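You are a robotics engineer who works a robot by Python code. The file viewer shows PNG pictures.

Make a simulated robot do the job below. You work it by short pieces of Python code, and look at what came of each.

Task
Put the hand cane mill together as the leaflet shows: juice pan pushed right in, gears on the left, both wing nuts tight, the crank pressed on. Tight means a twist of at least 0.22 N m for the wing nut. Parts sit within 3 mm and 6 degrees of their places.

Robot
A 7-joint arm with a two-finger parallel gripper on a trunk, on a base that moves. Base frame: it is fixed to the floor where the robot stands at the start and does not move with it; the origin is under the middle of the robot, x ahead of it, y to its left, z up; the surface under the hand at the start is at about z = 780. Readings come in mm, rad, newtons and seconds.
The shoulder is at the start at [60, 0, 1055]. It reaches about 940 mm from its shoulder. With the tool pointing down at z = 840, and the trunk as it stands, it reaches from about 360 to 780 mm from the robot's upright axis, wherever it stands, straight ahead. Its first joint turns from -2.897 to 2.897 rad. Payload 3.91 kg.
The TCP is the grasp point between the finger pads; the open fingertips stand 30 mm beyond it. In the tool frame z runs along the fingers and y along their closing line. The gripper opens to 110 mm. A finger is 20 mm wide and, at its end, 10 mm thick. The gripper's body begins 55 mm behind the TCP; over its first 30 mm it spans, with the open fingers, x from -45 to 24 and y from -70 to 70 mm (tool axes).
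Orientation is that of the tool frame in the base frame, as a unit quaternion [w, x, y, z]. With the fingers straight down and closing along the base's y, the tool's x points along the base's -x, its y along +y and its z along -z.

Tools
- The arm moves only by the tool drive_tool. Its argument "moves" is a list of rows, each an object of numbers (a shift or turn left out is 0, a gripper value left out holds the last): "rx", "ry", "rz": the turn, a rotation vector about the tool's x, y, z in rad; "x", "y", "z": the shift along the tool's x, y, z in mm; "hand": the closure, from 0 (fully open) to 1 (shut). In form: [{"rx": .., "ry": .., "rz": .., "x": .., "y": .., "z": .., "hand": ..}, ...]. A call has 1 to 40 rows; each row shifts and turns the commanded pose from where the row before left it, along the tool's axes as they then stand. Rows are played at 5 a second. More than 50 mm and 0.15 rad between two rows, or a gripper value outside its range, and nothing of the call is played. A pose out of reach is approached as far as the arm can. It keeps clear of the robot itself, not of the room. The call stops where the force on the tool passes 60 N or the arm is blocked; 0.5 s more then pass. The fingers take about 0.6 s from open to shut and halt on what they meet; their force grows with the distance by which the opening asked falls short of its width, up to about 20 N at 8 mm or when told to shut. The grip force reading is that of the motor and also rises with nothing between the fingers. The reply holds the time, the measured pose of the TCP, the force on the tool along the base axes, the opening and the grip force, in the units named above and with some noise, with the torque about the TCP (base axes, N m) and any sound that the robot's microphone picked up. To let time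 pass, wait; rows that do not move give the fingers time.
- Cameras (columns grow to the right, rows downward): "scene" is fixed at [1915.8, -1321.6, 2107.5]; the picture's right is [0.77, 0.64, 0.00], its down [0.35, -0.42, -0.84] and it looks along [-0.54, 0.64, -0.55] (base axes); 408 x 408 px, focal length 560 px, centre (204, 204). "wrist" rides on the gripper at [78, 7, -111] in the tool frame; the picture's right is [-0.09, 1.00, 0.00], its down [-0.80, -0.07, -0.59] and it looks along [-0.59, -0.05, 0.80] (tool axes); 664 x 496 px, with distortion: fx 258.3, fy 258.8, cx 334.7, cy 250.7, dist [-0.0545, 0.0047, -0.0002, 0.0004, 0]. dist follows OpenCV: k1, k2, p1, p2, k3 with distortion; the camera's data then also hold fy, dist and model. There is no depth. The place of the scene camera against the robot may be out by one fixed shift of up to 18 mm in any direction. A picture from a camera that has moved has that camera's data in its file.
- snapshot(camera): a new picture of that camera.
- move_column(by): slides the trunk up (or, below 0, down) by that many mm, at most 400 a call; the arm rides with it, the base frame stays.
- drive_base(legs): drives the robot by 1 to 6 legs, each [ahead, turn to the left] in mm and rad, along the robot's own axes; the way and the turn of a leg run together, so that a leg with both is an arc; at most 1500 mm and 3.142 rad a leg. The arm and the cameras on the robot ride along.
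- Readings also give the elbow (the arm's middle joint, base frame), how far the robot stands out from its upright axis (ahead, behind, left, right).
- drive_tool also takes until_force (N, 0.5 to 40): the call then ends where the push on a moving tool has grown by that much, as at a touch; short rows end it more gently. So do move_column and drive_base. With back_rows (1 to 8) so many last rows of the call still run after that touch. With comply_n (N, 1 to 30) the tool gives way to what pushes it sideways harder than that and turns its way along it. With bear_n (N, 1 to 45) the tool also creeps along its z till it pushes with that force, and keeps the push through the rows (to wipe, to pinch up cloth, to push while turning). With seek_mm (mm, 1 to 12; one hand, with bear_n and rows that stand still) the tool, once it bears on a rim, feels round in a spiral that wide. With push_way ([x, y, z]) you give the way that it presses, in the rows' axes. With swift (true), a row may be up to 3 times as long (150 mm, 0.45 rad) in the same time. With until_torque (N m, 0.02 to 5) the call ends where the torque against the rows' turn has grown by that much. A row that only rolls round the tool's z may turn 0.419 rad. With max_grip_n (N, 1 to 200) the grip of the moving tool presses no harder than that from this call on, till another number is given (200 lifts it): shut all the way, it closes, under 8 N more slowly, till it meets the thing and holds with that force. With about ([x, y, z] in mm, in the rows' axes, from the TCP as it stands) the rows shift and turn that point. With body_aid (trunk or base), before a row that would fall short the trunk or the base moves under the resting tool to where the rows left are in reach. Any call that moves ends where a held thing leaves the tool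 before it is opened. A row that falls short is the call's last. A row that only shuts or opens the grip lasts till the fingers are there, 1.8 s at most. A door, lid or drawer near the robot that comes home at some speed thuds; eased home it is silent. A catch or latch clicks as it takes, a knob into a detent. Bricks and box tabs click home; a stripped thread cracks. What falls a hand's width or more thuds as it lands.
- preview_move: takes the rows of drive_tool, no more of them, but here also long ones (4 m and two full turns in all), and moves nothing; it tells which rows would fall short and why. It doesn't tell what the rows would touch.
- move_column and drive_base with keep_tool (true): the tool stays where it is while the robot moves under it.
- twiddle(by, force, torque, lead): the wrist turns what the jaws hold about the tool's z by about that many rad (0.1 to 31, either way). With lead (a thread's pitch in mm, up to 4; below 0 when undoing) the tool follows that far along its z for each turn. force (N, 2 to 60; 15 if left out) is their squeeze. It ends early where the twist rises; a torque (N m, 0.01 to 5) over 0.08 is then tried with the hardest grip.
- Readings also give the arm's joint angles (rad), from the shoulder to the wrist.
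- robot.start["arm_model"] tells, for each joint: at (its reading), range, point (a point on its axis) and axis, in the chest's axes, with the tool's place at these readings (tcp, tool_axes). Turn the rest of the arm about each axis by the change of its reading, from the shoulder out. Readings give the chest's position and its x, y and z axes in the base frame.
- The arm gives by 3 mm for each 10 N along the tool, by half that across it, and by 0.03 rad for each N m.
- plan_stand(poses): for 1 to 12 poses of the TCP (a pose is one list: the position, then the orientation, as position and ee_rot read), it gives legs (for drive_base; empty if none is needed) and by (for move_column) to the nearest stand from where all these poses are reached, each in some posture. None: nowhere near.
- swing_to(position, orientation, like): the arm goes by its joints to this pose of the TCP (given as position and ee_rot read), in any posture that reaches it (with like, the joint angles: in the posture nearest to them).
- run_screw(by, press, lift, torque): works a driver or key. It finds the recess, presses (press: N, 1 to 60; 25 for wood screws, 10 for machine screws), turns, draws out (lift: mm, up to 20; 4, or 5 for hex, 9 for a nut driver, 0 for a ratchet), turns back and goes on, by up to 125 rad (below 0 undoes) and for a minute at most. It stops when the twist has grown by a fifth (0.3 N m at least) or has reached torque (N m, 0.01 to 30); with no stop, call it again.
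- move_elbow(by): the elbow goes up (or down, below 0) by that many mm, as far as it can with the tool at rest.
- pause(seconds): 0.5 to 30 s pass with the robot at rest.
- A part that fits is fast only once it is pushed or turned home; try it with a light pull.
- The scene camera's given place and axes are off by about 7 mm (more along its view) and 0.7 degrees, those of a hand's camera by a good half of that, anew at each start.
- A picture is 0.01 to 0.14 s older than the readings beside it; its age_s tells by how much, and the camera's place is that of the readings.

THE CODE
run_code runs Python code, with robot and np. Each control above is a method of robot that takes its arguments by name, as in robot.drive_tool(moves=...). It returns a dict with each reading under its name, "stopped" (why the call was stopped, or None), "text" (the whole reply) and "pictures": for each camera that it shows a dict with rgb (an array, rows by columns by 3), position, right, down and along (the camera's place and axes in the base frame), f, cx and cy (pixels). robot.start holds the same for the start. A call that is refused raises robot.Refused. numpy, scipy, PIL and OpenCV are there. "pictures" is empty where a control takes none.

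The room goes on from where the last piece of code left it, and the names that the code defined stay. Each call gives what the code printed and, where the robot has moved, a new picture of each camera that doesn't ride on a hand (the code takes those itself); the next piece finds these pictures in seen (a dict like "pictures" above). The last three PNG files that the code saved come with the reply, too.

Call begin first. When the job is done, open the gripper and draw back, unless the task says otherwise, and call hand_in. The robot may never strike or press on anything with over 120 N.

Request:
begin()

```text
The code runs in /workdir/runs/start0.
time: 0.0
position: [394.5, -132.3, 1143.3]
ee_rot: [0.0, 0.0, 1.0, 0.0]
force: [-0.1, 0.3, 0.2]
wrist_torque: [0.01, -0.01, 0.01]
grip_width: 110.2
gripper_force: 0.0
joint angles: [0.229, -0.054, -0.141, 1.984, -0.009, 1.21, -0.368]
elbow: [74.1, -10.2, 1438.5]
trunk travel left (down, up): [-500.0, 110.0]
robot x, y, heading: [-2.4, 3.3, 0.0]
stands out: [444.0, 250.0, 258.0, 258.0]
chest position: [-0.5, -1.0, 1054.3]
chest axes: [[1.0, 0.0, 0.0], [0.0, 1.0, 0.0], [0.0, 0.0, 1.0]]
at 0 s; pictures: scene
```

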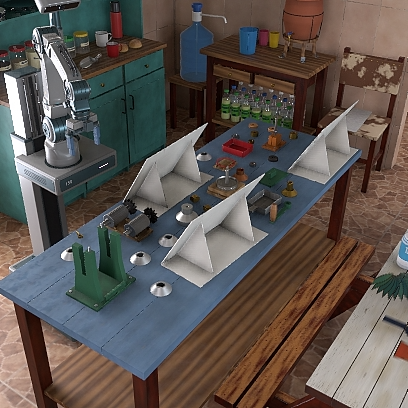

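```python
from PIL import Image
print(robot.start.keys())
print(robot.start['text'])
print(robot.start['arm_model'])
r=robot.snapshot(camera='wrist')
print(r['text'])
p=r['pictures']['wrist']
print({k:v for k,v in p.items() if k!='rgb'})
Image.fromarray(p['rgb']).resize((1328,992),Image.LANCZOS).save('w.png')
s=robot.start['pictures']['scene']
print({k:v for k,v in s.items() if k!='rgb'})
Image.fromarray(s['rgb']).resize((1224,1224),Image.LANCZOS).save('s.png')
```

```text
dict_keys(['stopped', 'text', 'time', 'position', 'ee_rot', 'force', 'wrist_torque', 'grip_width', 'gripper_force', 'joint angles', 'elbow', 'trunk travel left (down, up)', 'robot x, y, heading', 'stands out', 'chest position', 'chest axes', 'pictures', 'arm_model'])
time: 0.0
position: [394.5, -132.3, 1143.3]
ee_rot: [0.0, 0.0, 1.0, 0.0]
force: [-0.1, 0.3, 0.2]
wrist_torque: [0.01, -0.01, 0.01]
grip_width: 110.2
gripper_force: 0.0
joint angles: [0.229, -0.054, -0.141, 1.984, -0.009, 1.21, -0.368]
elbow: [74.1, -10.2, 1438.5]
trunk travel left (down, up): [-500.0, 110.0]
robot x, y, heading: [-2.4, 3.3, 0.0]
stands out: [444.0, 250.0, 258.0, 258.0]
chest position: [-0.5, -1.0, 1054.3]
chest axes: [[1.0, 0.0, 0.0], [0.0, 1.0, 0.0], [0.0, 0.0, 1.0]]
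{'at': [0.22951, -0.05358, -0.14155, 1.98514, -0.00803, 1.20951, -0.36792], 'range': [[-2.86234, 2.86234], [-1.46608, 2.05949], [-2.56563, 2.56563], [0.03491, 2.56563], [-2.86234, 2.86234], [-2.00713, 2.00713], [-3.00197, 3.00197]], 'point': [[60.0, 0.0, -159.9], [60.0, 0.0, 0.1], [54.0, 1.3, 113.9], [75.3, -9.1, 381.5], [185.4, -51.9, 377.3], [393.2, -132.0, 293.2], [393.2, -132.0, 223.2]], 'axis': [[0.0, 0.0, -1.0], [0.2275, 0.9738, 0.0], [-0.0522, 0.0121, 0.9986], [0.3624, 0.932, 0.0076], [0.8729, -0.3365, -0.3534], [0.3597, 0.9331, 0.0001], [0.0, 0.0001, -1.0]], 'slides': [False, False, False, False, False, False, False], 'tcp': [393.2, -132.0, 88.2], 'tool_axes': [[-1.0, 0.0001, 0.0], [0.0001, 1.0, 0.0001], [0.0, 0.0001, -1.0]]}
taken
{'position': array([ 315.1, -124.5, 1253.8]), 'right': array([8.850e-02, 9.961e-01, 2.000e-04]), 'down': array([ 0.8007, -0.0712,  0.5948]), 'along': array([ 0.5925, -0.0524, -0.8039]), 'f': 258.3, 'cx': 334.7, 'cy': 250.7, 'fy': 258.8, 'dist': array([-0.0545,  0.0047, -0.0002,  0.0004,  0.    ]), 'model': 'radial', 'age_s': 0.103}
{'position': array([ 1915.8, -1321.6,  2107.5]), 'right': array([0.7665, 0.6422, 0.    ]), 'down': array([ 0.3521, -0.4202, -0.8363]), 'along': array([-0.5371,  0.6411, -0.5482]), 'f': 560.5, 'cx': 204.0, 'cy': 204.0, 'age_s': 0.096}
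at 0 s; pictures: w.png, s.png
```

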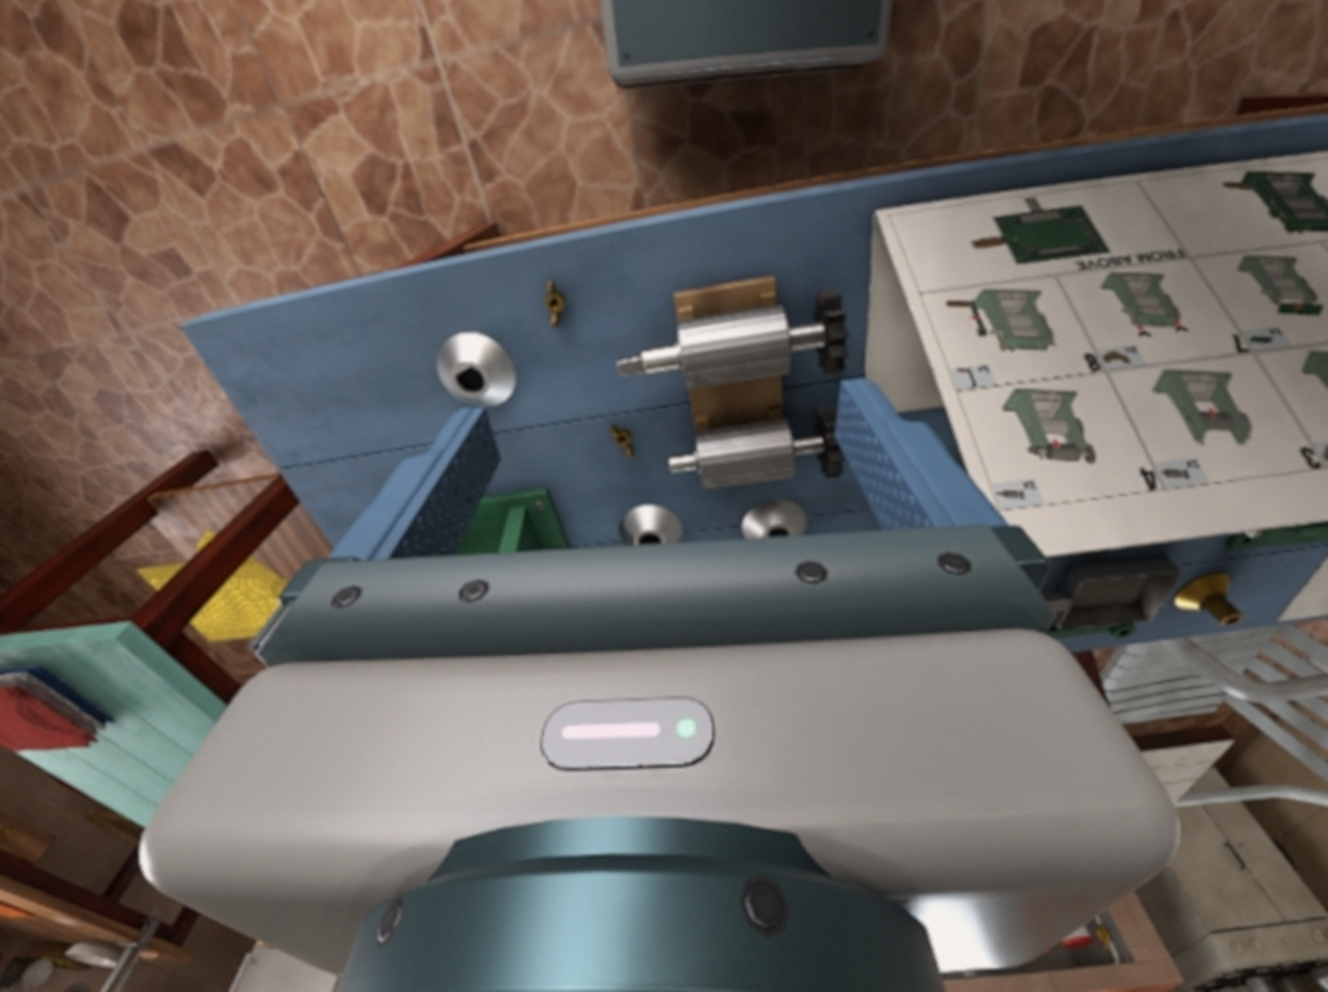

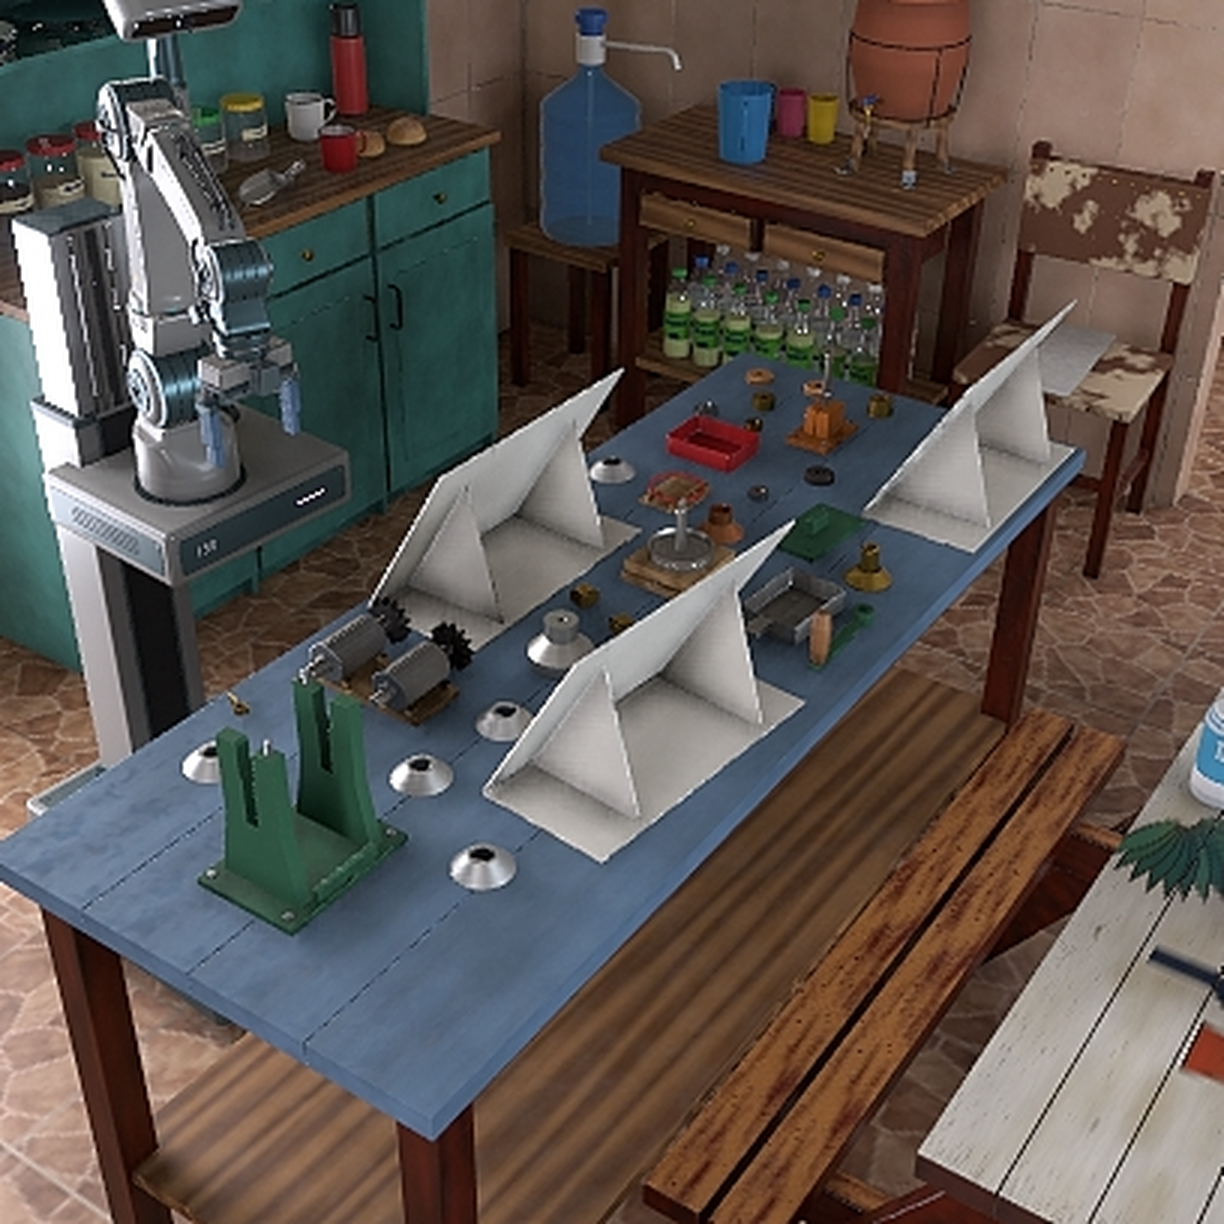

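```python
import cv2, pickle
from scipy.spatial.transform import Rotation as Rot
np.set_printoptions(precision=3,suppress=True,linewidth=150)
ST={'r':robot.start}
def q2R(q): return Rot.from_quat([q[1],q[2],q[3],q[0]]).as_matrix()
def R2q(R):
    q=Rot.from_matrix(R).as_quat(); return [float(q[3]),float(q[0]),float(q[1]),float(q[2])]
def ray(p,u,v):
    if 'dist' in p and p.get('dist') is not None:
        K=np.array([[p['f'],0,p['cx']],[0,p['fy'],p['cy']],[0,0,1]])
        xy=cv2.undistortPointsIter(np.array([[[u,v]]],float),K,np.array(p['dist']),None,None,(3,100,1e-9))[0,0]
    else: xy=[(u-p['cx'])/p['f'],(v-p['cy'])/p['f']]
    d=xy[0]*np.array(p['right'])+xy[1]*np.array(p['down'])+np.array(p['along'])
    return np.array(p['position'],float),d/np.linalg.norm(d)
def onz(p,u,v,z):
    o,d=ray(p,u,v); return o+d*(z-o[2])/d[2]
def onplane(p,u,v,p0,n):
    o,d=ray(p,u,v); return o+d*np.dot(np.array(p0)-o,n)/np.dot(d,n)
def proj(p,X):
    X=np.atleast_2d(np.array(X,float))-p['position']
    x=X@p['right']/(X@p['along']); y=X@p['down']/(X@p['along'])
    if p.get('dist') is not None:
        k1,k2,p1,p2,k3=p['dist']; r2=x*x+y*y; g=1+k1*r2+k2*r2*r2+k3*r2**3
        x,y=x*g+2*p1*x*y+p2*(r2+2*x*x), y*g+p1*(r2+2*y*y)+2*p2*x*y
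    return np.stack([x*p['f']+p['cx'],y*p.get('fy',p['f'])+p['cy']],1).squeeze()
def tri(obs):
    A=np.zeros((3,3));b=np.zeros(3)
    for p,u,v in obs:
        o,d=ray(p,u,v); M=np.eye(3)-np.outer(d,d); A+=M;b+=M@o
    X=np.linalg.solve(A,b)
    return X,[np.round(proj(p,X)-[u,v],1).tolist() for p,u,v in obs]
s=robot.start['pictures']['scene']
for n,(u,v,z) in dict(tblA=(432,1130,780),tblB=(0,858,780),tblC=(735,355,780),tblD=(1083,452,780),
  frame1=(293,930,780),frame2=(405,838,780),frame3=(197,881,780),L1top1=(437,478,980),L1top2=(623,370,980),L1b1=(480,648,780),L1b2=(638,530,780),L1b3=(368,605,780),
  L2a=(485,792,780),L2b=(603,860,780),L2c=(803,702,780),L3a=(865,514,780),L3b=(973,551,780),L3c=(1078,449,780),pan=(793,612,790),crank=(840,640,790),cap=(820,535,790),rol1=(350,645,820),rol2=(415,672,820),nut=(238,705,785)).items():
    print(n,onz(s,u/3,v/3,z))
```

```text
tblA [1074.513 -591.966  780.   ]
tblB [ 402.176 -636.834  780.   ]
tblC [ 226.833 1054.054  780.   ]
tblD [ 907.615 1117.32   780.   ]
frame1 [ 758.255 -495.058  780.   ]
frame2 [ 741.961 -305.65   780.   ]
frame3 [ 611.738 -513.055  780.   ]
L1top1 [405.773 101.37  980.   ]
L1top2 [380.037 538.351 980.   ]
L1b1 [532.892  42.447 780.   ]
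L1b2 [496.729 435.229 780.   ]
L1b3 [332.233  17.944 780.   ]
L2a [ 755.71  -181.673  780.   ]
L2b [ 948.612 -183.585  780.   ]
L2c [950.472 226.629 780.   ]
L3a [740.242 704.273 780.   ]
L3b [928.076 714.318 780.   ]
L3c [ 896.133 1121.814  780.   ]
pan [823.269 385.304 790.   ]
crank [914.291 368.69  790.   ]
cap [731.355 589.863 790.   ]
rol1 [ 434.454 -106.666  820.   ]
rol2 [547.456 -94.625 820.   ]
nut [ 384.937 -264.805  785.   ]
at 0 s; pictures: none, as the robot has not moved
```

```python
PICS={}
def upd(r):
    if 'position' in r: ST['r']=r
    return r
def pose():
    r=ST['r']; return np.array(r['position'],float), q2R(r['ee_rot'])
def brief(r):
    print('t',r.get('time'),'pos',r.get('position'),'q',r.get('ee_rot'),'F',r.get('force'),'T',r.get('wrist_torque'),'w',r.get('grip_width'),'gf',r.get('gripper_force'),'stop',r.get('stopped'))
    for l in r['text'].split('\n'):
        if not any(l.startswith(k) for k in ['time','position','ee_rot','force:','wrist_torque','grip_width','gripper_force','joint angles','elbow','trunk travel','robot x','stands out','chest']): print('   >',l)
def Rzx(z,x):
    z=np.array(z,float);z/=np.linalg.norm(z);x=np.array(x,float);x=x-z*np.dot(x,z);x/=np.linalg.norm(x)
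    return np.stack([x,np.cross(z,x),z],1)
def Rdown(yaw=0,pitch=0,roll=0):
    # yaw about base z (deg); pitch>0 points the fingers forward (+x at yaw 0); roll>0 points fingers to +y
    R0=np.diag([-1.,1,-1])
    return (Rot.from_euler('z',yaw,degrees=True)*Rot.from_euler('y',-pitch,degrees=True)*Rot.from_euler('x',roll,degrees=True)).as_matrix()@R0
def mkrows(p0,R0,p1,R1,step=40,rstep=0.12,hand=None):
    p1=np.array(p1,float)
    rv=Rot.from_matrix(R0.T@R1).as_rotvec()
    n=int(max(1,np.ceil(np.linalg.norm(p1-p0)/step),np.ceil(np.linalg.norm(rv)/rstep)))
    rows=[];R=R0.copy()
    for i in range(n):
        d=R.T@((p1-p0)/n)
        row=dict(x=float(d[0]),y=float(d[1]),z=float(d[2]),rx=float(rv[0]/n),ry=float(rv[1]/n),rz=float(rv[2]/n))
        if hand is not None: row['hand']=float(hand)
        rows.append(row); R=R@Rot.from_rotvec(rv/n).as_matrix()
    return rows
def goto(p1,R1=None,step=40,rstep=0.12,hand=None,quiet=False,**kw):
    p0,R0=pose()
    if R1 is None: R1=R0
    rows=mkrows(p0,R0,p1,R1,step,rstep,hand)
    for i in range(0,len(rows),40):
        r=upd(robot.drive_tool(moves=rows[i:i+40],**kw))
        if r['stopped']: break
    if not quiet or r['stopped']: brief(r)
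    return r
def prev(p1,R1=None):
    p0,R0=pose()
    if R1 is None: R1=R0
    print(robot.preview_move(moves=mkrows(p0,R0,p1,R1,45,0.14)[:40])['text'])
def snap(name,show=True,scale=2,rot=True,crop=None):
    r=robot.snapshot(camera='wrist'); p=r['pictures']['wrist']; PICS[name]=p; p['tcp']=pose()
    if show: view(name,scale=scale,crop=crop)
    return p
def view(name,scale=2,crop=None,fn=None,pts=None,grid=True,rot=False,gam=1.0):
    p=PICS[name] if isinstance(name,str) else name
    im=p['rgb']
    if gam!=1: im=(255*(im/255.)**gam).astype(np.uint8)
    if crop is None: crop=(0,0,im.shape[1],im.shape[0])
    x0,y0,x1,y1=[int(c) for c in crop]
    x0=max(0,x0);y0=max(0,y0);x1=min(x1,im.shape[1]);y1=min(y1,im.shape[0])
    a=cv2.resize(np.ascontiguousarray(im[y0:y1,x0:x1]),None,fx=scale,fy=scale,interpolation=cv2.INTER_CUBIC)
    if pts is not None:
        for u,v in np.atleast_2d(pts):
            c=(int(round((u-x0+.5)*scale-.5)),int(round((v-y0+.5)*scale-.5)))
            cv2.drawMarker(a,c,(255,0,0),cv2.MARKER_CROSS,9,1)
    if rot: a=np.ascontiguousarray(a[::-1,::-1])
    elif grid:
        st=50 if scale<=2.5 else (20 if scale<=5 else 10)
        for u in range((x0//st+1)*st,x1,st):
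            c=int((u-x0+.5)*scale); cv2.line(a,(c,0),(c,8),(255,255,0),1); cv2.putText(a,str(u),(c-12,20),0,0.4,(255,255,0),1)
        for v in range((y0//st+1)*st,y1,st):
            c=int((v-y0+.5)*scale); cv2.line(a,(0,c),(8,c),(255,255,0),1); cv2.putText(a,str(v),(10,c+4),0,0.4,(255,255,0),1)
    Image.fromarray(a).save(fn or ((name if isinstance(name,str) else 'v')+'.png'))
R=Rdown(5,25)
prev([400,220,1130],R)
```

```text
every row is in reach
at 0 s; pictures: scene
```

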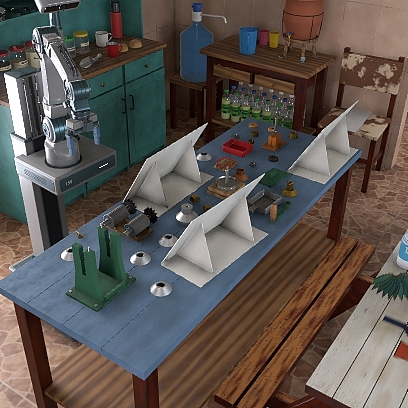

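```python
goto([400,220,1130],Rdown(5,20))
snap('a1')
```

```text
t 3.0 pos [398.5, 221.5, 1131.7] q [0.175, -0.041, 0.984, 0.007] F [0.2, -0.8, 0.5] T [-0.02, -0.02, 0.0] w 110.2 gf 0.0 stop None
   > joints allow a turn about the tool's z of: [2.618, -3.665]
at 3 s; pictures: scene, a1.png
```

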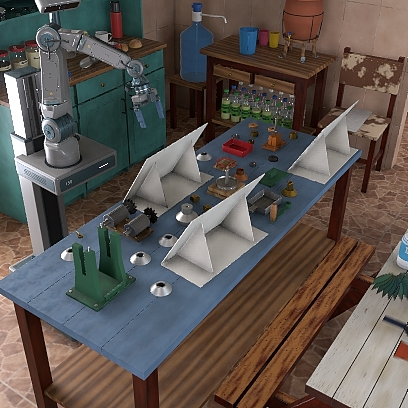

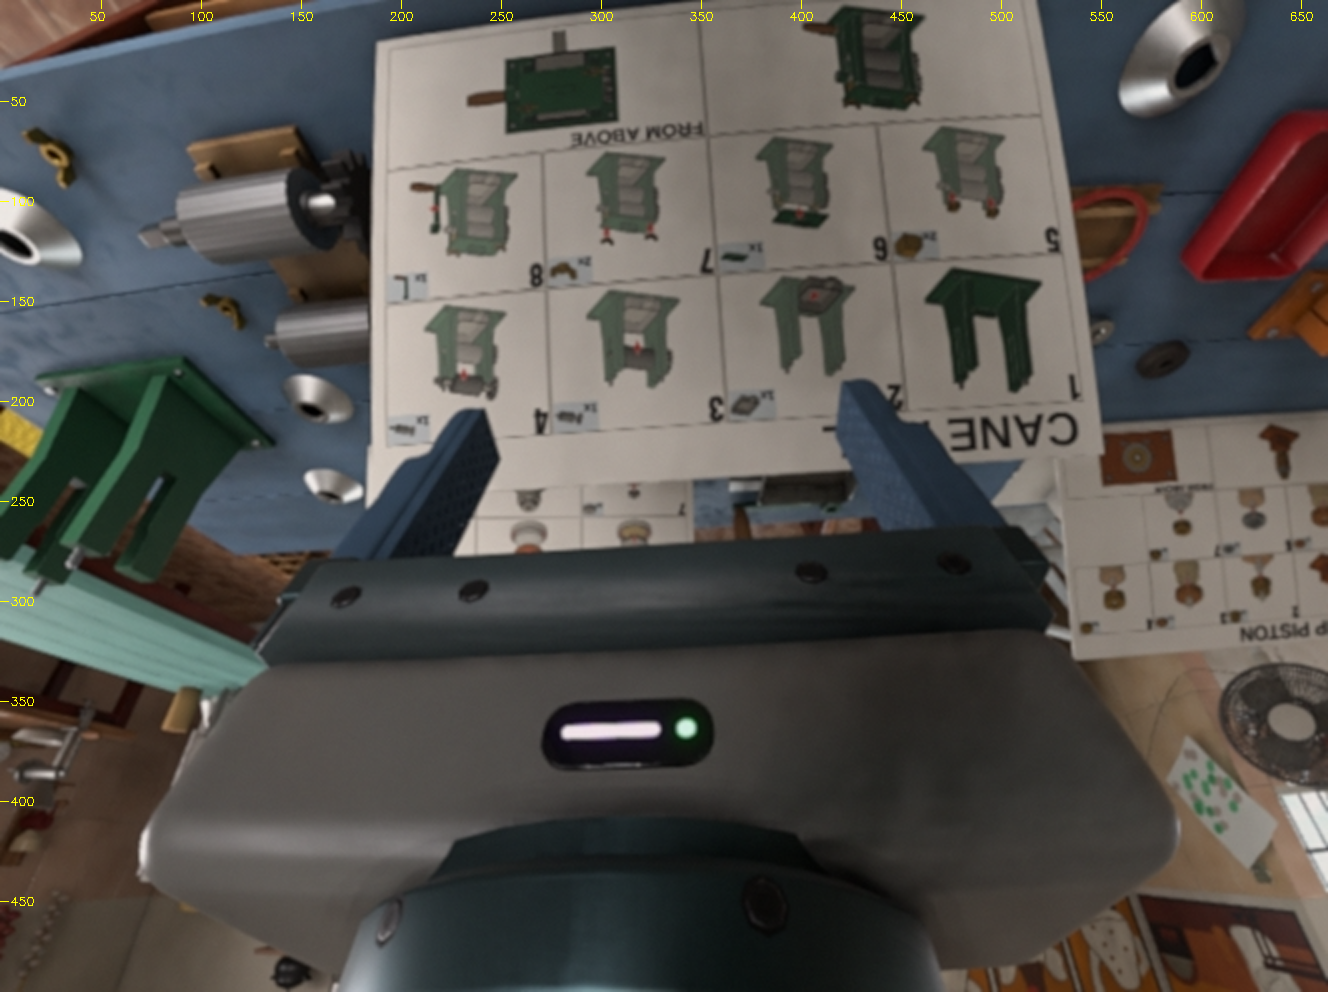

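```python
PICS['w0']=p
a=PICS['a1']
print(tri([(a,188.5,21),(p,437.5,105),(s,368/3,605/3)]))
print(tri([(a,551,226),(s,623/3,370/3)]))
print(tri([(a,183,252),(s,437/3,478/3)]))
print(tri([(a,269,217),(p,576,246)]))
print(tri([(a,272,143),(p,549,180)]))
view('a1',scale=4,crop=(180,0,560,250),rot=True)
```

```text
(array([371.172,  27.16 , 793.173]), [[-19.3, -9.0], [-3.6, -7.1], [7.6, -0.3]])
(array([ 473.206,  430.268, 1054.93 ]), [[-7.1, -5.5], [0.7, -1.7]])
(array([ 506.155,   38.825, 1047.08 ]), [[-22.1, -9.7], [5.9, -1.3]])
(array([ 512.173,  150.54 , 1011.022]), [[0.1, 0.5], [-0.2, -0.5]])
(array([465.417, 153.142, 930.546]), [[-0.8, -3.2], [0.5, 2.6]])
at 3 s; pictures: a1.png
```

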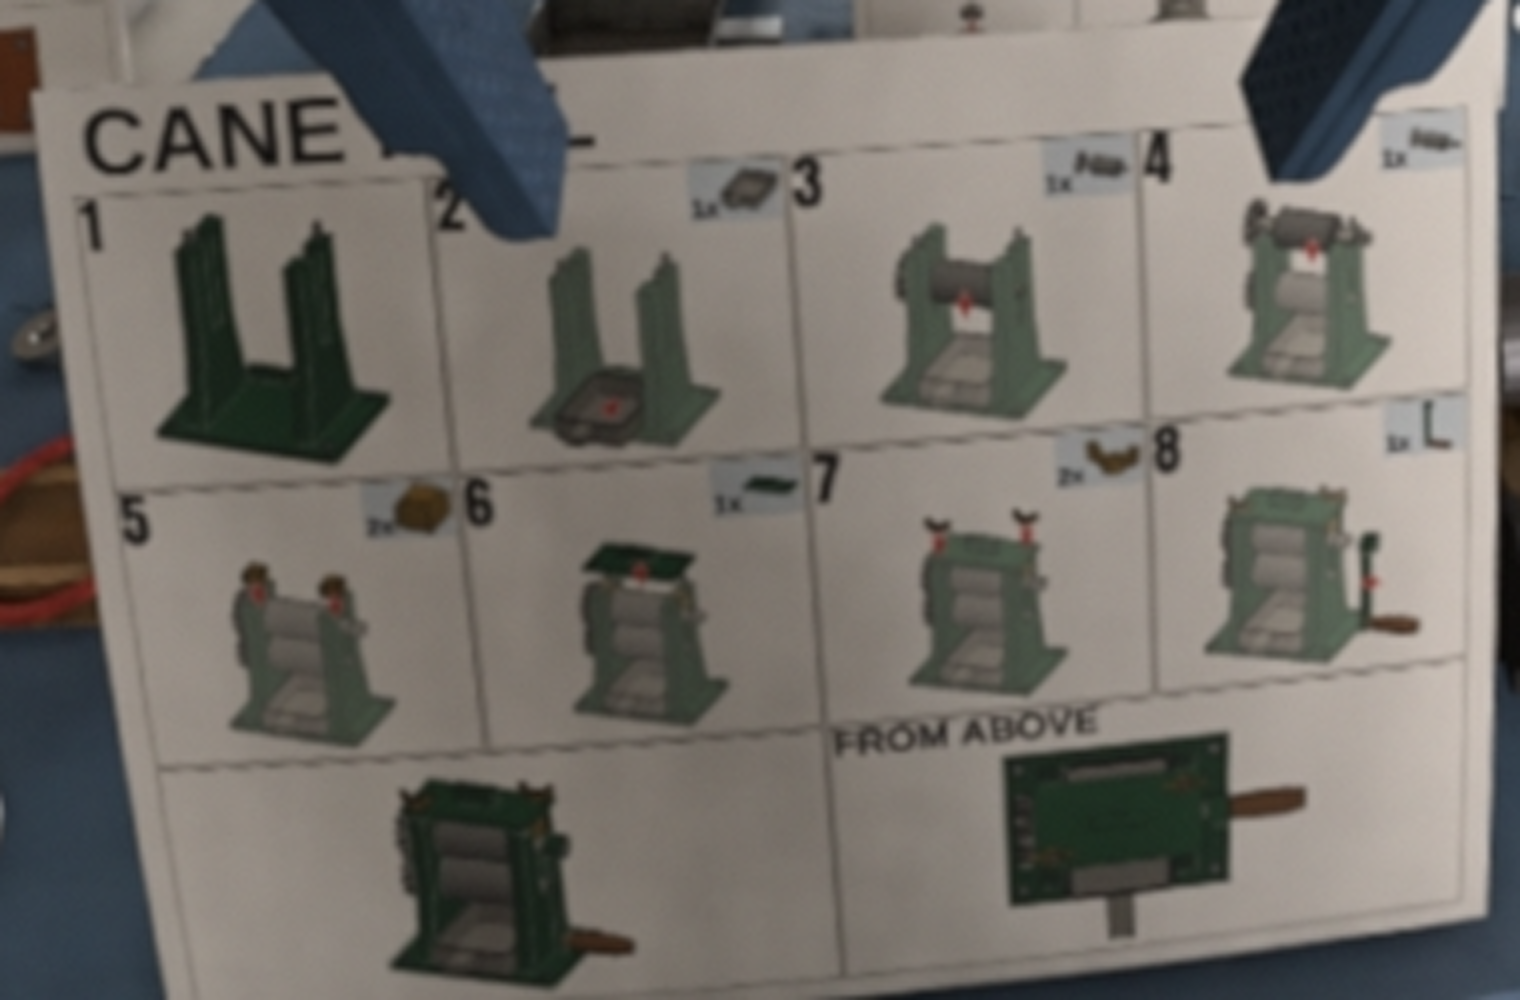

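```python
print({k:v for k,v in a.items() if k!='rgb'})
print(tri([(a,188.5,21),(p,437.5,105)]))
print(tri([(a,183,252),(p,523,278)]))
print(tri([(a,194,83),(p,461,147)]))
print(tri([(a,233.5,49.5),(p,487,121.5)]))
print(proj(s,[[371,27,793],[506,38,1047]])*3)
view(s,scale=8,crop=(110,110,220,225),fn='s.png')
prev([410,320,1030],Rdown(5,35))
```

```text
{'position': array([ 286.2,  220.3, 1208.9]), 'right': array([-0.001,  1.   ,  0.028]), 'down': array([ 0.553, -0.023,  0.833]), 'along': array([ 0.833,  0.017, -0.553]), 'f': 258.3, 'cx': 334.7, 'cy': 250.7, 'fy': 258.8, 'dist': array([-0.054,  0.005, -0.   ,  0.   ,  0.   ]), 'model': 'radial', 'age_s': 0.113, 'tcp': (array([ 398.5,  221.5, 1131.7]), array([[-0.935, -0.083,  0.344],
       [-0.078,  0.997,  0.028],
       [-0.345, -0.001, -0.939]]))}
(array([384.8  ,  40.197, 776.069]), [[-0.2, -0.6], [0.0, 0.4]])
(array([ 515.87 ,   60.768, 1054.223]), [[0.1, 0.4], [-0.2, -0.4]])
(array([430.435,  54.311, 858.174]), [[0.4, 1.1], [-0.1, -0.9]])
(array([405.589, 104.288, 823.842]), [[-0.0, -0.1], [0.0, 0.1]])
[[390.564 604.139]
 [454.154 474.451]]
every row is in reach
at 3 s; pictures: scene, s.png
```

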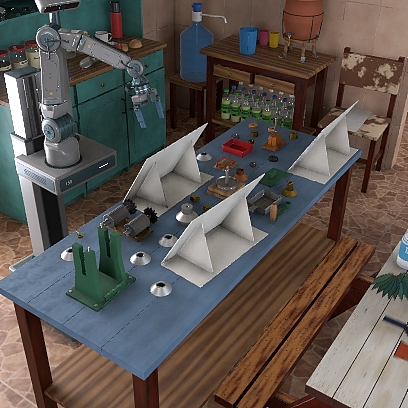

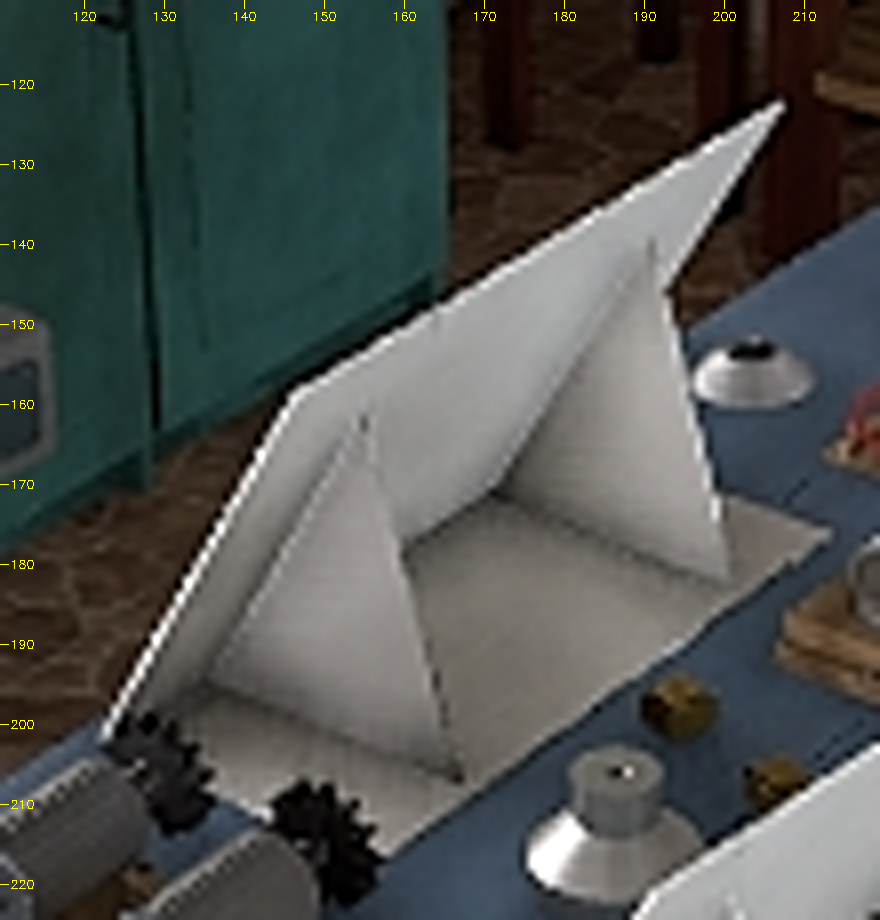

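```python
goto([380,330,1090],Rdown(6,40))
goto([400,330,1020],Rdown(6,50),until_force=8)
snap('a2',show=False); view('a2',scale=3,crop=(100,0,600,280),rot=True)
```

```text
t 4.0 pos [377.8, 330.5, 1091.3] q [0.339, -0.051, 0.939, 0.02] F [0.5, 0.8, 0.1] T [-0.01, 0.02, -0.01] w 110.2 gf 0.2 stop None
   > joints allow a turn about the tool's z of: [1.222, -4.712]
t 8.0 pos [402.6, 328.7, 1016.2] q [0.422, -0.05, 0.905, 0.021] F [-0.4, -0.5, 0.3] T [0.01, 0.01, -0.01] w 110.2 gf 0.1 stop None
   > joints allow a turn about the tool's z of: [0.698, -5.236]
at 8 s; pictures: scene, a2.png
```

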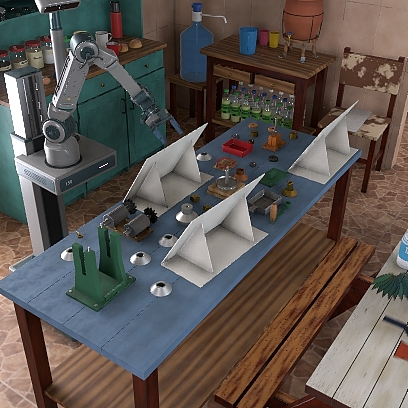

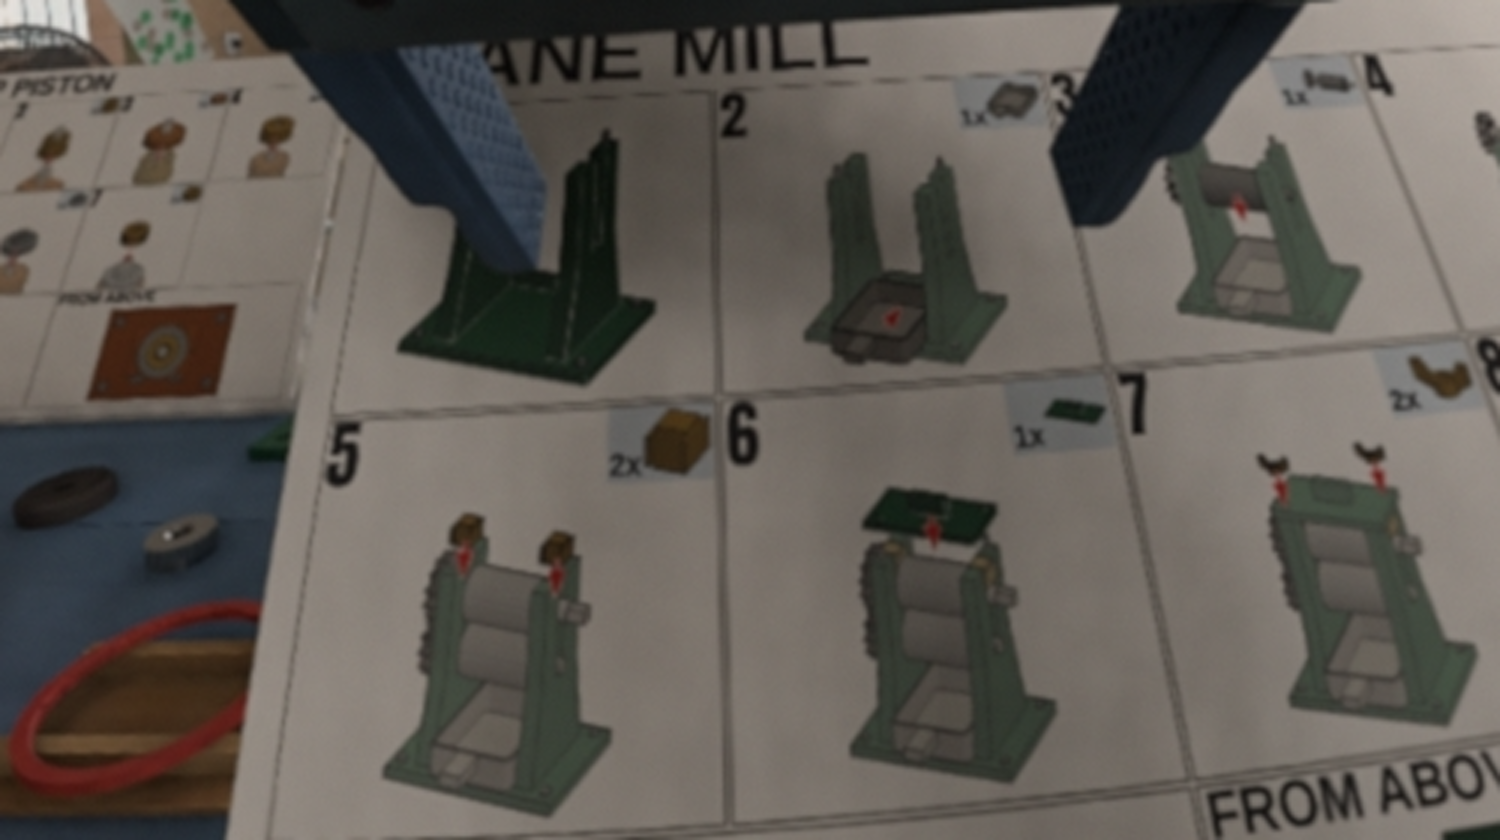

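```python
brief(upd(robot.pause(seconds=0.5)))
goto([415,150,1020],Rdown(6,50))
snap('a3',show=False); view('a3',scale=3,crop=(100,0,600,280),rot=True)
goto([365,170,940],Rdown(6,42))
snap('a4',show=False); view('a4',scale=3,crop=(100,0,600,280),rot=True)
goto([350,310,940],Rdown(6,42))
snap('a5',show=False); view('a5',scale=3,crop=(100,0,600,280),rot=True)
```

```text
t 8.5 pos [402.6, 328.8, 1016.6] q [0.422, -0.05, 0.905, 0.021] F [-0.3, 0.4, 0.6] T [0.01, -0.02, 0.01] w 110.2 gf 0.0 stop None
   > mean force: [0.37, -0.36, 0.0]
t 9.8 pos [410.3, 195.9, 1019.0] q [0.423, -0.046, 0.905, 0.022] F [0.1, 0.9, 1.2] T [0.0, 0.0, -0.01] w 110.2 gf 0.1 stop None
   > out of reach, approached as far as the arm can: row 4 (row 4: joint 4 at its end (1 is at the shoulder); short by 13.0 mm and 0.0 rad)
   > joints allow a turn about the tool's z of: [0.524, -5.411]
t 10.4 pos [409.4, 196.7, 1017.9] q [0.417, -0.045, 0.907, 0.022] F [0.3, 0.4, 0.5] T [0.02, -0.02, 0.01] w 110.2 gf 0.0 stop None
   > out of reach, approached as far as the arm can: row 1 (row 1: joint 4 at its end (1 is at the shoulder); short by 28.0 mm and 0.035 rad)
   > joints allow a turn about the tool's z of: [0.524, -5.411]
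t 11.7 pos [352.0, 310.4, 938.5] q [0.359, -0.049, 0.932, 0.014] F [0.1, 0.5, 0.4] T [0.01, 0.02, -0.01] w 110.2 gf 0.0 stop None
   > joints allow a turn about the tool's z of: [0.524, -5.411]
at 12 s; pictures: scene, a3.png, a4.png, a5.png
```

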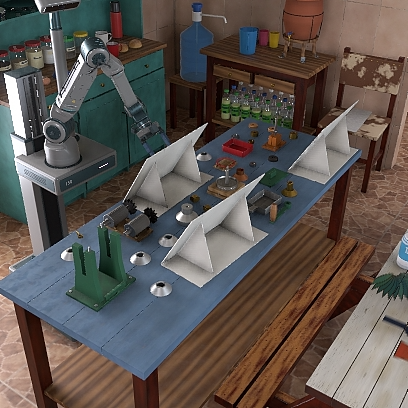

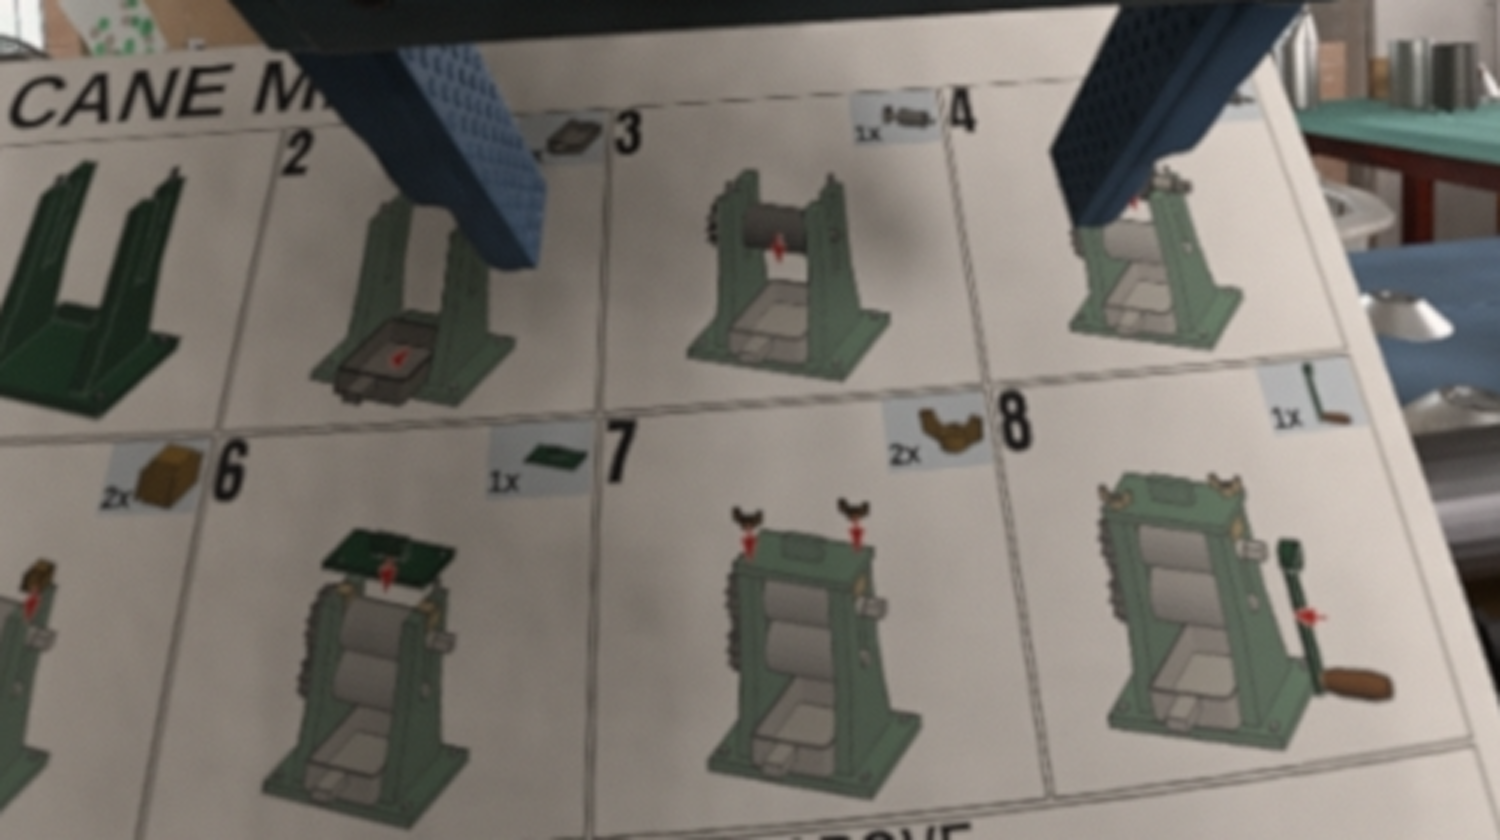

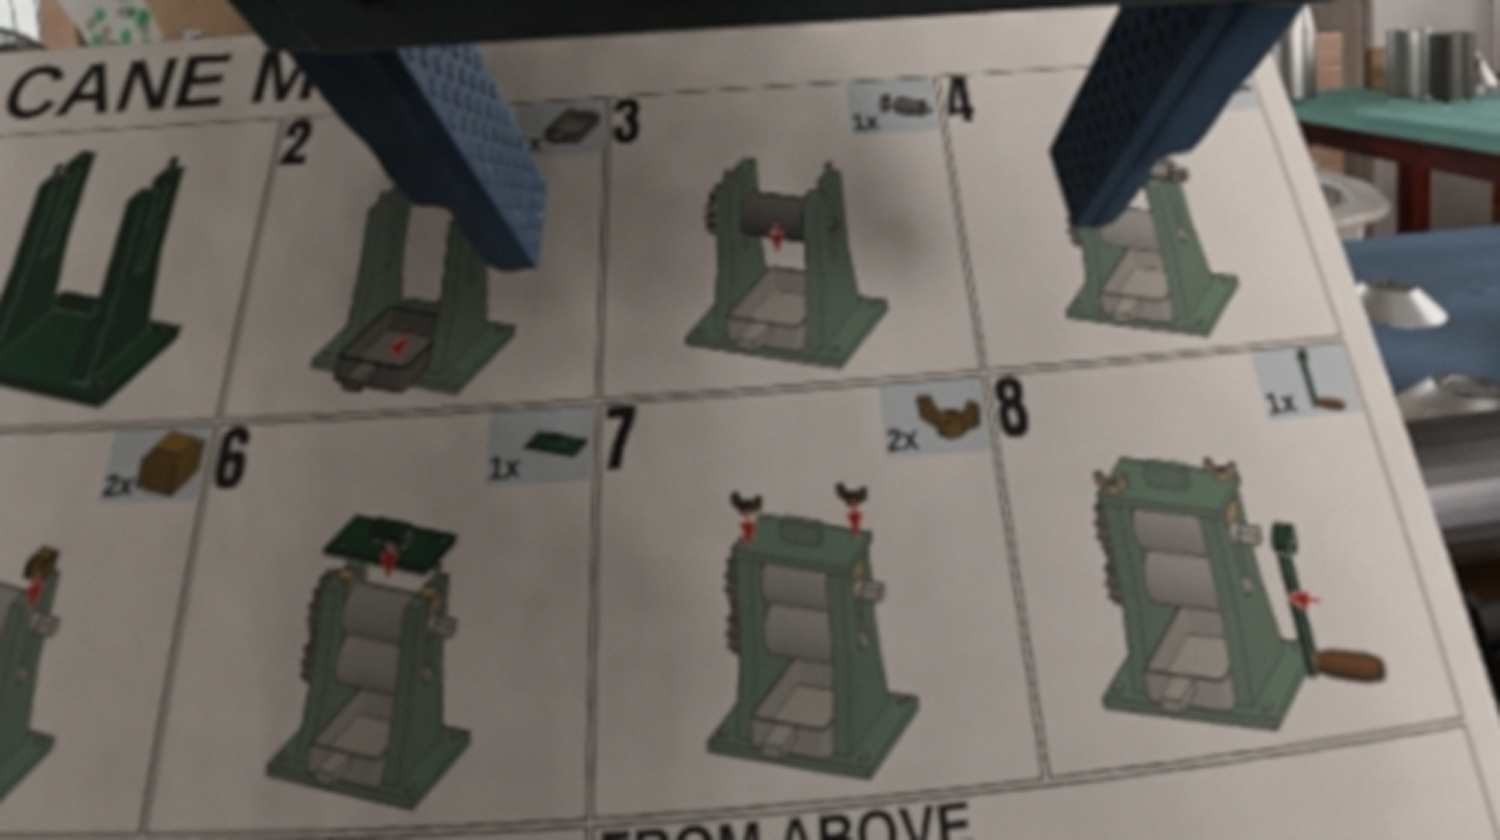

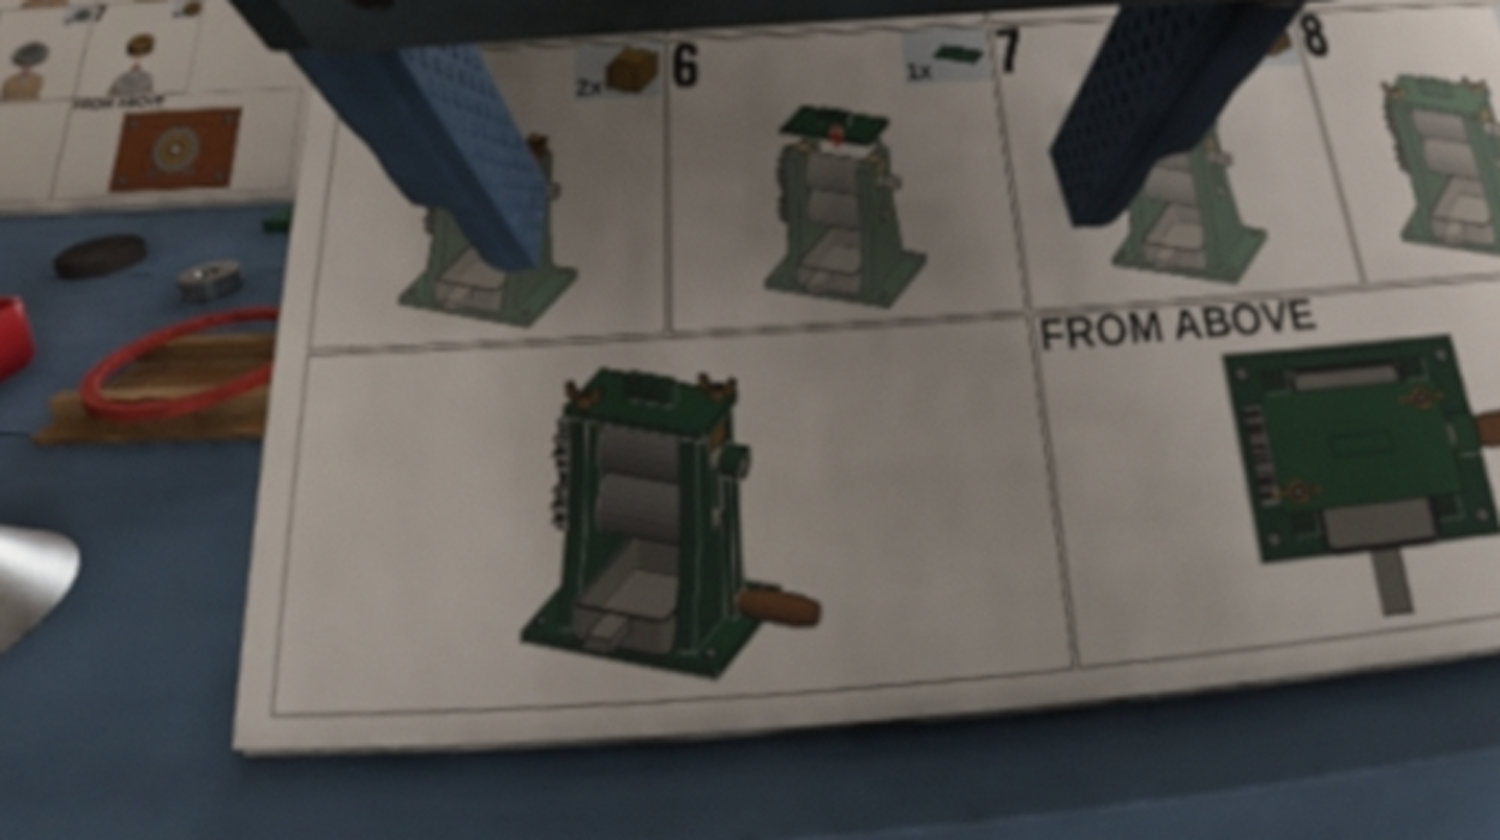

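```python
class Halt(Exception): pass
def goto(p1,R1=None,step=40,rstep=0.12,hand=None,quiet=False,ok=False,**kw):
    p0,R0=pose()
    if R1 is None: R1=R0
    rows=mkrows(p0,R0,p1,R1,step,rstep,hand)
    for i in range(0,len(rows),40):
        r=upd(robot.drive_tool(moves=rows[i:i+40],**kw))
        bad=r['stopped'] or 'out of reach' in r['text']
        if bad: break
    if not quiet or bad: brief(r)
    if bad and not ok: raise Halt('move ended early')
    return r
prev([345,230,925],Rdown(0,25))
goto([345,230,935],Rdown(0,25))
snap('a6',show=False); view('a6',scale=4,crop=(150,20,500,260),rot=True)
```

```text
every row is in reach
t 13.0 pos [342.7, 232.2, 936.6] q [0.215, 0.001, 0.977, 0.004] F [-0.2, 0.2, -1.3] T [-0.05, 0.0, 0.03] w 110.2 gf 0.0 stop None
   > joints allow a turn about the tool's z of: [0.873, -5.061]
at 13 s; pictures: scene, a6.png
```

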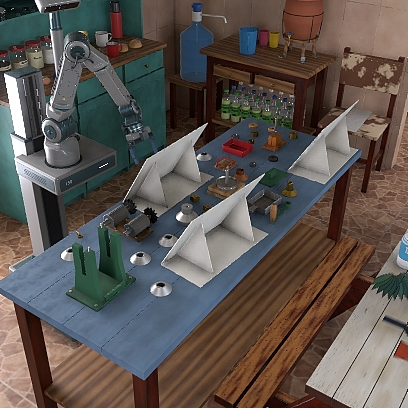

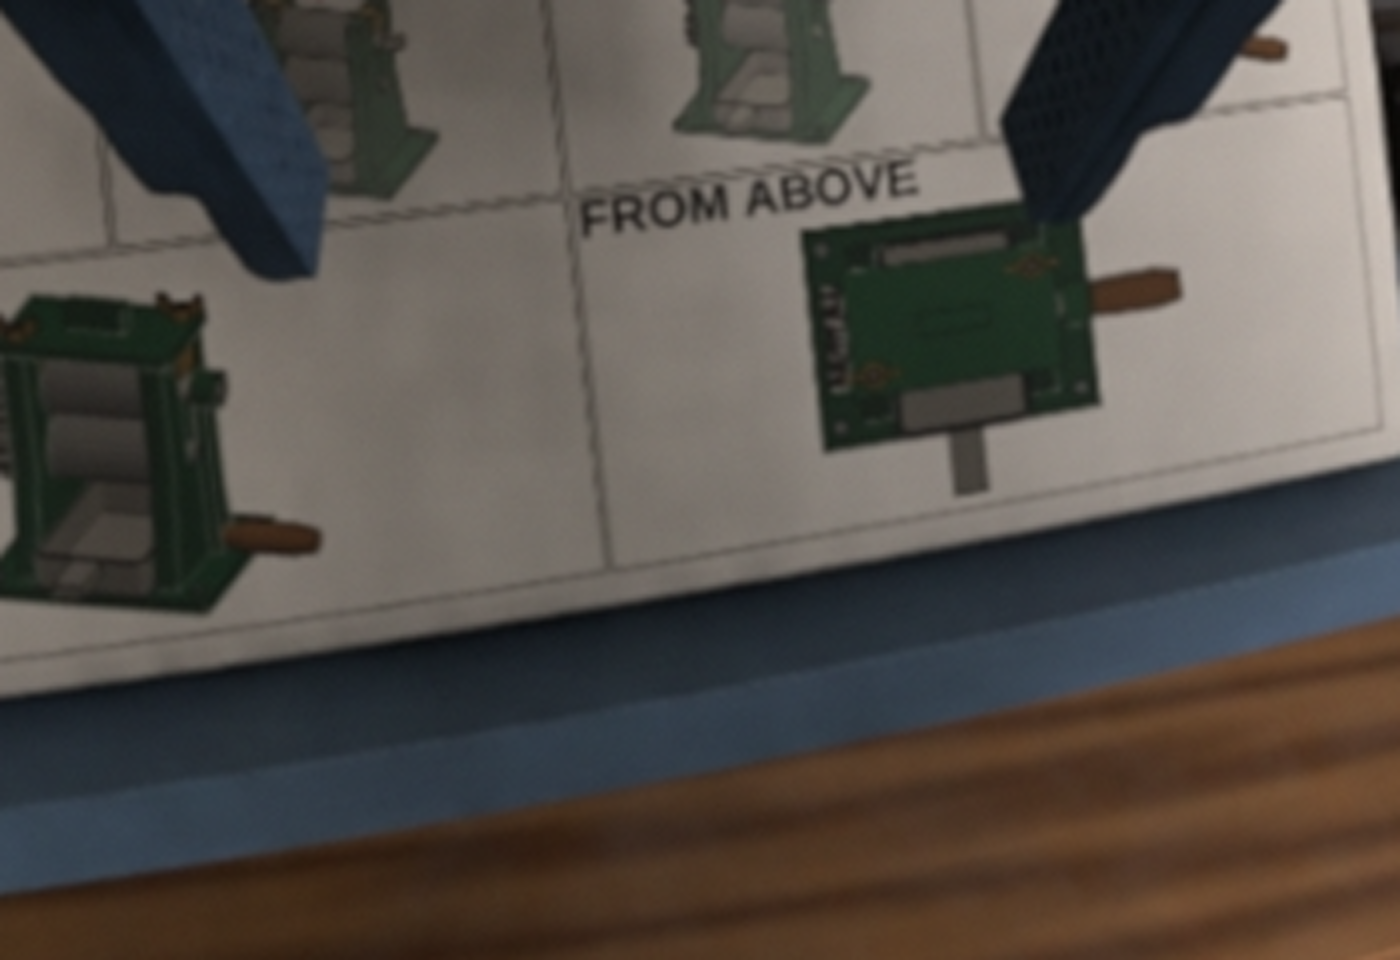

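```python
goto([370,260,1150],Rdown(5,10))
r=upd(robot.move_column(by=80)); print(r['text'])
goto([680,250,1180],Rdown(5,5))
snap('b1',show=False); view('b1',scale=2.4,crop=(0,0,664,330))
```

```text
t 15.5 pos [370.8, 256.6, 1149.5] q [0.089, -0.043, 0.995, 0.0] F [-0.7, 0.6, 0.1] T [0.02, 0.03, -0.01] w 110.2 gf 0.1 stop None
   > joints allow a turn about the tool's z of: [2.269, -3.665]
time: 17.0
position: [371.3, 257.4, 1228.1]
ee_rot: [0.088, -0.043, 0.995, 0.0]
force: [-0.4, -0.6, -0.6]
wrist_torque: [0.01, 0.02, -0.02]
grip_width: 110.2
gripper_force: 0.1
joint angles: [0.274, -0.016, 1.011, 1.93, -0.112, 1.087, 0.7]
elbow: [84.9, 25.6, 1514.6]
trunk travel left (down, up): [-580.0, 30.0]
robot x, y, heading: [-2.4, 3.3, 0.0]
stands out: [407.0, 250.0, 328.0, 258.0]
chest position: [1.3, -0.9, 1133.1]
chest axes: [[1.0, 0.0, 0.0], [0.0, 1.0, -0.0002], [0.0, 0.0002, 1.0]]
t 19.2 pos [680.1, 249.4, 1179.2] q [0.041, -0.045, 0.998, 0.002] F [0.7, 0.0, -0.2] T [0.01, -0.03, 0.01] w 110.2 gf 0.0 stop None
   > joints allow a turn about the tool's z of: [2.618, -3.665]
at 19 s; pictures: scene, b1.png
```

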